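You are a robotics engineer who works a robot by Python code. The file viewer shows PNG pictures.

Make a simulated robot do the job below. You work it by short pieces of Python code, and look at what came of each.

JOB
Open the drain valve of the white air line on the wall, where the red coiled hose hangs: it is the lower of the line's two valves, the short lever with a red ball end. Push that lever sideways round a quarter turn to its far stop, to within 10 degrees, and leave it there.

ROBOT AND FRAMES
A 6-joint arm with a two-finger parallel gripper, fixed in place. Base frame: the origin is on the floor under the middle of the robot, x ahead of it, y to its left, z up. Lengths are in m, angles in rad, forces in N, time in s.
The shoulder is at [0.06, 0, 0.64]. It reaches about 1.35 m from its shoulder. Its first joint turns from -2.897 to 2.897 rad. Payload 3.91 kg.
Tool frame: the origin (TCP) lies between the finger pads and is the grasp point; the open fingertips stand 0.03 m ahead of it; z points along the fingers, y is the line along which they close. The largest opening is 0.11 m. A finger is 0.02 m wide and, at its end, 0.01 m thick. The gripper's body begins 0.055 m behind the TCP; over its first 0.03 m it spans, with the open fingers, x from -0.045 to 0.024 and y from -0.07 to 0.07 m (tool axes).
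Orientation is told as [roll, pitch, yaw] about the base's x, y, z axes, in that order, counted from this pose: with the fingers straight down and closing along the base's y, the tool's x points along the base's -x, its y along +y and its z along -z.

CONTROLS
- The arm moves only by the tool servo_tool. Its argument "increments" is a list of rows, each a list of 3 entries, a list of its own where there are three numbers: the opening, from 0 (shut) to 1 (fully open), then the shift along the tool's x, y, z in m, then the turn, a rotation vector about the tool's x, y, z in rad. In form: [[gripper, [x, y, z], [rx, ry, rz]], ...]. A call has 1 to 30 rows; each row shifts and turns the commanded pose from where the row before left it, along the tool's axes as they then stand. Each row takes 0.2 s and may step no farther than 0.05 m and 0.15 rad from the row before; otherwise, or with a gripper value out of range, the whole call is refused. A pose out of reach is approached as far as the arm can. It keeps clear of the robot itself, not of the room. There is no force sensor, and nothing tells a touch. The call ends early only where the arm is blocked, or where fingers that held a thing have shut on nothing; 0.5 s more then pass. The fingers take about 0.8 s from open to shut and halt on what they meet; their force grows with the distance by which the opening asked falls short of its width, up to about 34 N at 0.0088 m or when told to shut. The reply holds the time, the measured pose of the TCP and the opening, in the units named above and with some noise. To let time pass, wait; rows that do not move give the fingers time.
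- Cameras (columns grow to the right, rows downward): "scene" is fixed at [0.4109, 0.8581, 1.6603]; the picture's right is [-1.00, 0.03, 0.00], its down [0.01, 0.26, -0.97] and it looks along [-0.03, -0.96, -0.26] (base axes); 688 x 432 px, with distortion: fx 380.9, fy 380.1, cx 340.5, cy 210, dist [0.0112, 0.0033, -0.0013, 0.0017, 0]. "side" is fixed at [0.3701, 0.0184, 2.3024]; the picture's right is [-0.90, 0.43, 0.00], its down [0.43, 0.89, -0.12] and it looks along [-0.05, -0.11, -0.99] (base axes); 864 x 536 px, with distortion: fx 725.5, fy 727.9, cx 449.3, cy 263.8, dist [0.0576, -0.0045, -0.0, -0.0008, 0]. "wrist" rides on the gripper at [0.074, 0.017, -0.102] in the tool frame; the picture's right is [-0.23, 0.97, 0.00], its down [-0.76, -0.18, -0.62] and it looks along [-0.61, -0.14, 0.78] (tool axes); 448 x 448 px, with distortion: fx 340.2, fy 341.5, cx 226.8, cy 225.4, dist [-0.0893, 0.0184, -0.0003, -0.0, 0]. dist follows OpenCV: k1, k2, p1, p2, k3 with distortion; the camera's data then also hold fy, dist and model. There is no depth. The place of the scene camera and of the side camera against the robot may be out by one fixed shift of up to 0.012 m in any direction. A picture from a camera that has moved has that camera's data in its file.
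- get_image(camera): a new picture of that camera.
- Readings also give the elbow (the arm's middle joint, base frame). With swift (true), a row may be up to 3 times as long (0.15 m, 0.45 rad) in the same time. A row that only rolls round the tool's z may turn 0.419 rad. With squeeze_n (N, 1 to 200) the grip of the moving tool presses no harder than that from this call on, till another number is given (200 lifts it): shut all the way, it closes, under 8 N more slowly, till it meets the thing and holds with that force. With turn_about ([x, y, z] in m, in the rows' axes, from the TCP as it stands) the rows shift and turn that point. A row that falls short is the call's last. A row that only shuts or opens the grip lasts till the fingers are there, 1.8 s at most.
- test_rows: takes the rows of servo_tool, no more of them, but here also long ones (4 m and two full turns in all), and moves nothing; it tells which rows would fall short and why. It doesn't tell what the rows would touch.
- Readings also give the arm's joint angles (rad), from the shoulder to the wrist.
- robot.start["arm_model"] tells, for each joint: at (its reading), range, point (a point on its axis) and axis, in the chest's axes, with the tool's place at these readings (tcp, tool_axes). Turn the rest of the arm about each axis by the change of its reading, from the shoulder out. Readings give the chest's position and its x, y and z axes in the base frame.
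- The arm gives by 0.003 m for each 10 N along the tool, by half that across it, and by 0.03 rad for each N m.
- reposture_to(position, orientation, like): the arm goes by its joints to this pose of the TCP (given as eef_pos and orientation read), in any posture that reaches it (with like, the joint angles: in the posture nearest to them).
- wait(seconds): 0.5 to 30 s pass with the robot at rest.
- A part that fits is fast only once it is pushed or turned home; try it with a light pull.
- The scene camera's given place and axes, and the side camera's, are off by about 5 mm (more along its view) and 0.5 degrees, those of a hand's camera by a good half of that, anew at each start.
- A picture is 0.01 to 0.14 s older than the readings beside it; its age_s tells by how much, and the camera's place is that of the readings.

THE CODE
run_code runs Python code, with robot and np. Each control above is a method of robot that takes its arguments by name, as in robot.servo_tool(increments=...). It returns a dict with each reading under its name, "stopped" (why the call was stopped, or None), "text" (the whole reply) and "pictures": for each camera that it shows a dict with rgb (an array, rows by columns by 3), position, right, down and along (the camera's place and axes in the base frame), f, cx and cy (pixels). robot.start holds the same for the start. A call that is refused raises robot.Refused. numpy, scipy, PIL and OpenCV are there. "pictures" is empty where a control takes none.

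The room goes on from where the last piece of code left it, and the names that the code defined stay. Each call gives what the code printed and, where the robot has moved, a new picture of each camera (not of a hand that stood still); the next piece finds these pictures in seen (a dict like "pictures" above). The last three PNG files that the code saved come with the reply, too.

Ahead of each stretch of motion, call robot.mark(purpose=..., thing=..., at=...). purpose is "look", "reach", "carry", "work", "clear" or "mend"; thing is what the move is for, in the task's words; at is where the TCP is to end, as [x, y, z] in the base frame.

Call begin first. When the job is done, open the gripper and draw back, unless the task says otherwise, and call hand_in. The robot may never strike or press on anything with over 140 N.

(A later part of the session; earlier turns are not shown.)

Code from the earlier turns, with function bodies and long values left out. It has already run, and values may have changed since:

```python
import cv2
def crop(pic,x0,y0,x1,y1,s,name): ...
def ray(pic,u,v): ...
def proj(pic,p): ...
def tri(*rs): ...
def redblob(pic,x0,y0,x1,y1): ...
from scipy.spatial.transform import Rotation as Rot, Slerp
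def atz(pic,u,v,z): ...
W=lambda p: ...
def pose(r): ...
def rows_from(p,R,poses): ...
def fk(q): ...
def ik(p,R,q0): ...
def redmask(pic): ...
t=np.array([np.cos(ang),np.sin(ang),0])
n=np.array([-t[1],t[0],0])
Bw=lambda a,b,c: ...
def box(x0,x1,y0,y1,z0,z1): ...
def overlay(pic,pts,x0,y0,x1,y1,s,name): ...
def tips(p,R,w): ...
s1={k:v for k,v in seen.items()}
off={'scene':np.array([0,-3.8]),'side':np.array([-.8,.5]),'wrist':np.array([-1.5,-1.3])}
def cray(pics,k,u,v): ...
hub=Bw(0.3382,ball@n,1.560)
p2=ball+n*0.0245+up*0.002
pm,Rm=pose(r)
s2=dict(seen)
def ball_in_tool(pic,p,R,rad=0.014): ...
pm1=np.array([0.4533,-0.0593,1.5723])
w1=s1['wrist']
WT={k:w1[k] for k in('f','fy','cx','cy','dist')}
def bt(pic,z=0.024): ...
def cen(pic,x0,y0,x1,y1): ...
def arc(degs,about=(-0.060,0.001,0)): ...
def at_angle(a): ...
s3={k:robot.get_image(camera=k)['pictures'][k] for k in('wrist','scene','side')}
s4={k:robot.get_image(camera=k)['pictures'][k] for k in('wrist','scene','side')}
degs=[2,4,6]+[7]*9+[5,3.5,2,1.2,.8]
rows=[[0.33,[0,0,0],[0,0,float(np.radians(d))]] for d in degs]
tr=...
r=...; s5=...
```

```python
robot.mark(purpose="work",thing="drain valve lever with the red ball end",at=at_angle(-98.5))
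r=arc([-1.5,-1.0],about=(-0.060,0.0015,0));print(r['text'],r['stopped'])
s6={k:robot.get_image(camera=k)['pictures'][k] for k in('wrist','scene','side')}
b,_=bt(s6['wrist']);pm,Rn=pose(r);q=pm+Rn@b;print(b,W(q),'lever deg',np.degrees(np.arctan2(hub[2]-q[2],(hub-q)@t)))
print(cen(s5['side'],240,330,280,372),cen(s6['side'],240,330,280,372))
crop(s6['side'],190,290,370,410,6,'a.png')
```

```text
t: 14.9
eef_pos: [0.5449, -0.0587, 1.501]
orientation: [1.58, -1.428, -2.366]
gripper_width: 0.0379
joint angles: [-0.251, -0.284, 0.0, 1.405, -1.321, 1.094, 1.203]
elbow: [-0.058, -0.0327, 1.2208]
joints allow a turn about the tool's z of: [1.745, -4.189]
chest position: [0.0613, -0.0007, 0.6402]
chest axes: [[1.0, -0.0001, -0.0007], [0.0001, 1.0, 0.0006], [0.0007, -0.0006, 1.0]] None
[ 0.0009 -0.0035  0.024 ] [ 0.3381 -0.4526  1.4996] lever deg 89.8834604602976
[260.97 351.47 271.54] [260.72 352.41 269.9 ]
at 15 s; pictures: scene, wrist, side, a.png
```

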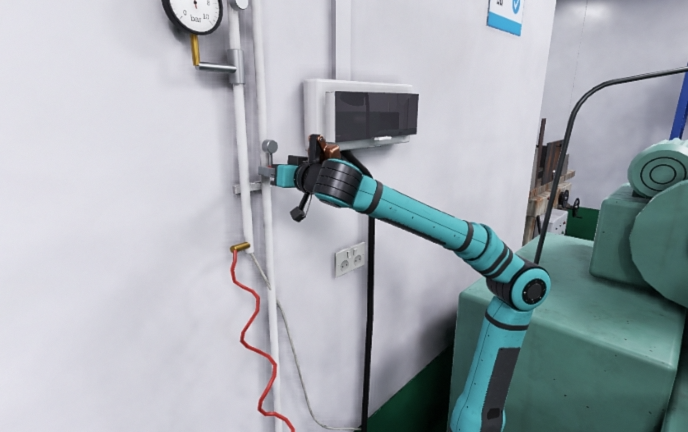

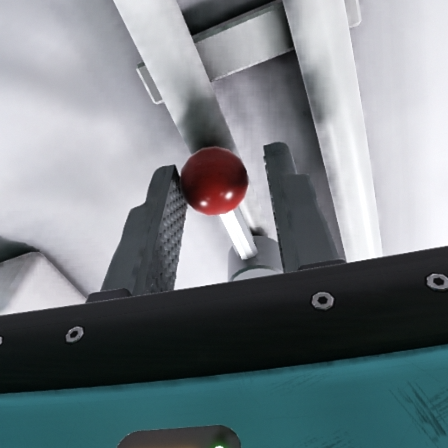

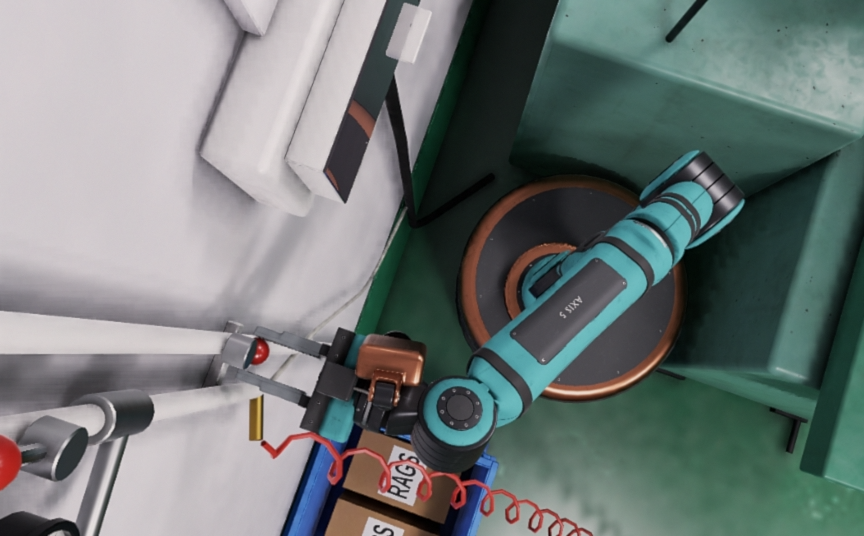

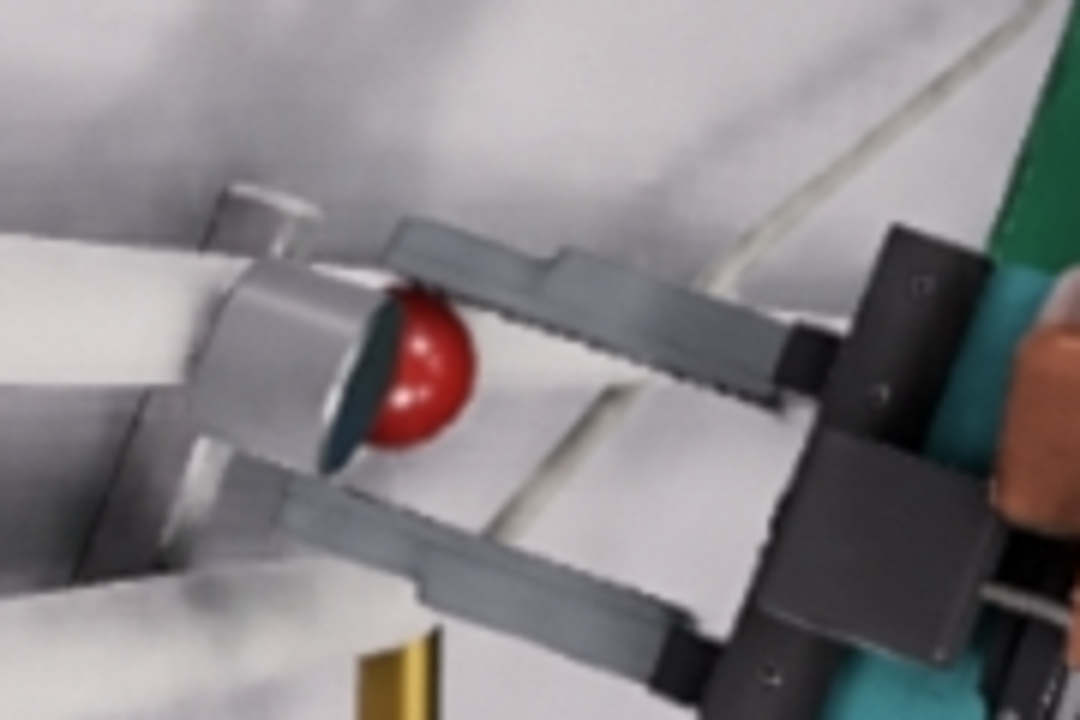

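```python
rows=[[.40,[0,-.003,-.002],[0,0,0]],[.45,[0,-.002,-.008],[0,0,0]],[.5,[0,0,-.018],[0,0,0]],[.65,[0,0,-.028],[0,0,0]],[.85,[0,0,-.03],[0,0,0]],[1,[0,0,-.024],[0,0,0]],[1,[0,0,-.014],[0,0,0]],[1,[0,0,-.006],[0,0,0]]]
pe=pm+Rn@np.sum([x[1] for x in rows],0)
qq=ik(pe,Rn,np.array(r['joint angles']));el=fk(qq)[2][3];print('elbow',el)
assert el[0]>-.13
robot.mark(purpose="clear",thing="drain valve lever with the red ball end",at=pe.tolist())
r=robot.servo_tool(increments=rows,squeeze_n=200);print(r['text'],r['stopped'])
s7={k:robot.get_image(camera=k)['pictures'][k] for k in('wrist','scene','side')}
a=redblob(s7['scene'],255,155,285,180);b=redblob(s7['wrist'],120,20,330,200);print(a,b)
q,e=tri(cray(s7,'scene',*a[:2]),cray(s7,'wrist',*b[:2]));print(W(q),e,'lever deg',np.degrees(np.arctan2(hub[2]-q[2],(hub-q)@t)))
print(cen(s7['side'],240,330,280,372))
crop(s7['scene'],235,120,325,200,11,'b.png')
```

```text
elbow [-0.07468735 -0.09784504  1.21124229]
t: 16.9
eef_pos: [0.4528, 0.0315, 1.4997]
orientation: [1.596, -1.428, -2.376]
gripper_width: 0.1094
joint angles: [-0.621, -0.361, 0.0, 1.463, -1.497, 1.419, 1.241]
elbow: [-0.0762, -0.0972, 1.21]
joints allow a turn about the tool's z of: [1.745, -4.189]
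chest position: [0.0615, -0.0003, 0.6402]
chest axes: [[1.0, 0.0, -0.001], [0.0, 1.0, 0.0001], [0.001, -0.0001, 1.0]] None
(np.float64(270.8494623655914), np.float64(170.53763440860214), np.float64(5.440847306724618)) (np.float64(222.61666666666667), np.float64(91.35833333333333), np.float64(19.544100476116796))
[ 0.3377 -0.4501  1.5005] [0.0016, 0.0016] lever deg 89.49154435412768
[260.63 352.   311.16]
at 17 s; pictures: scene, wrist, side, b.png
```

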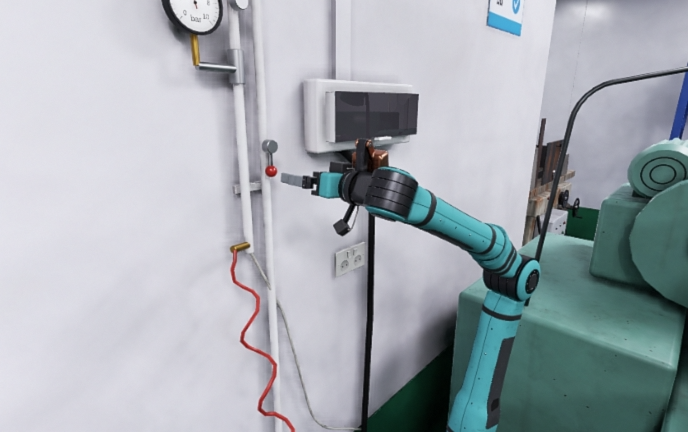

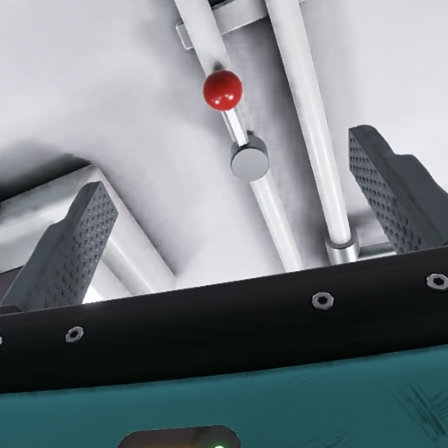

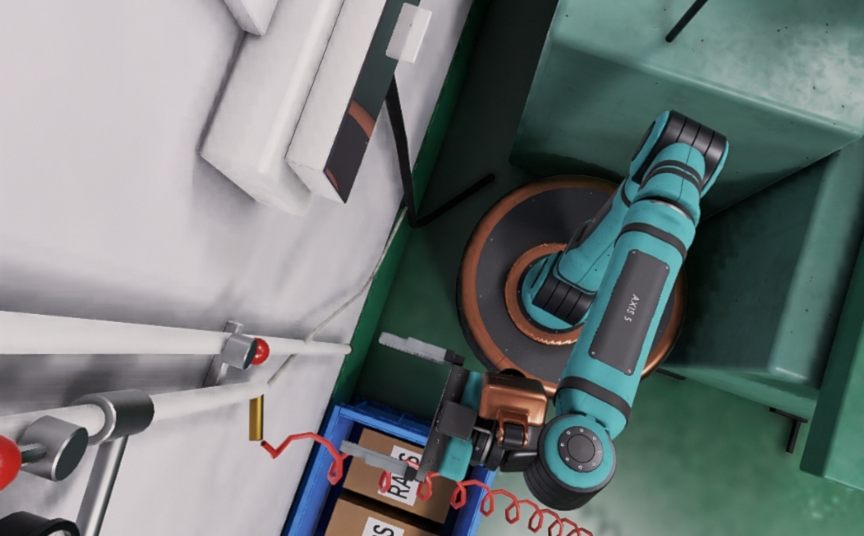

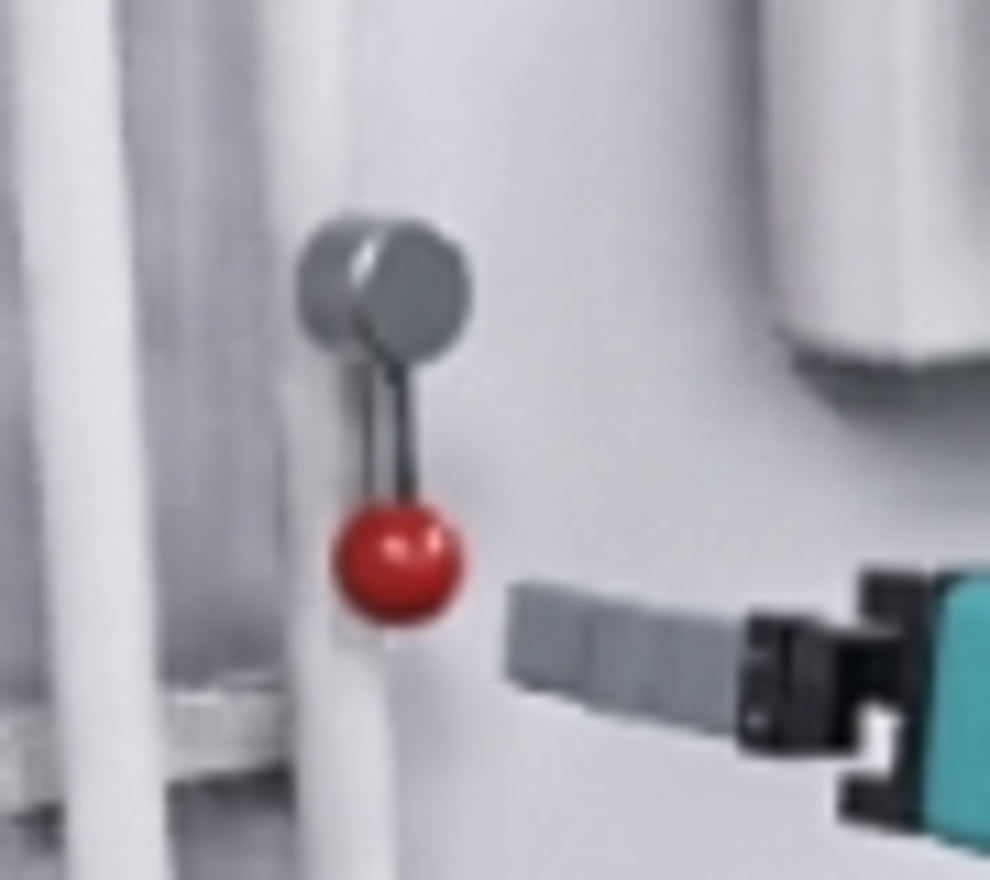

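Request:
hand_in()

```text
Handed in.
```

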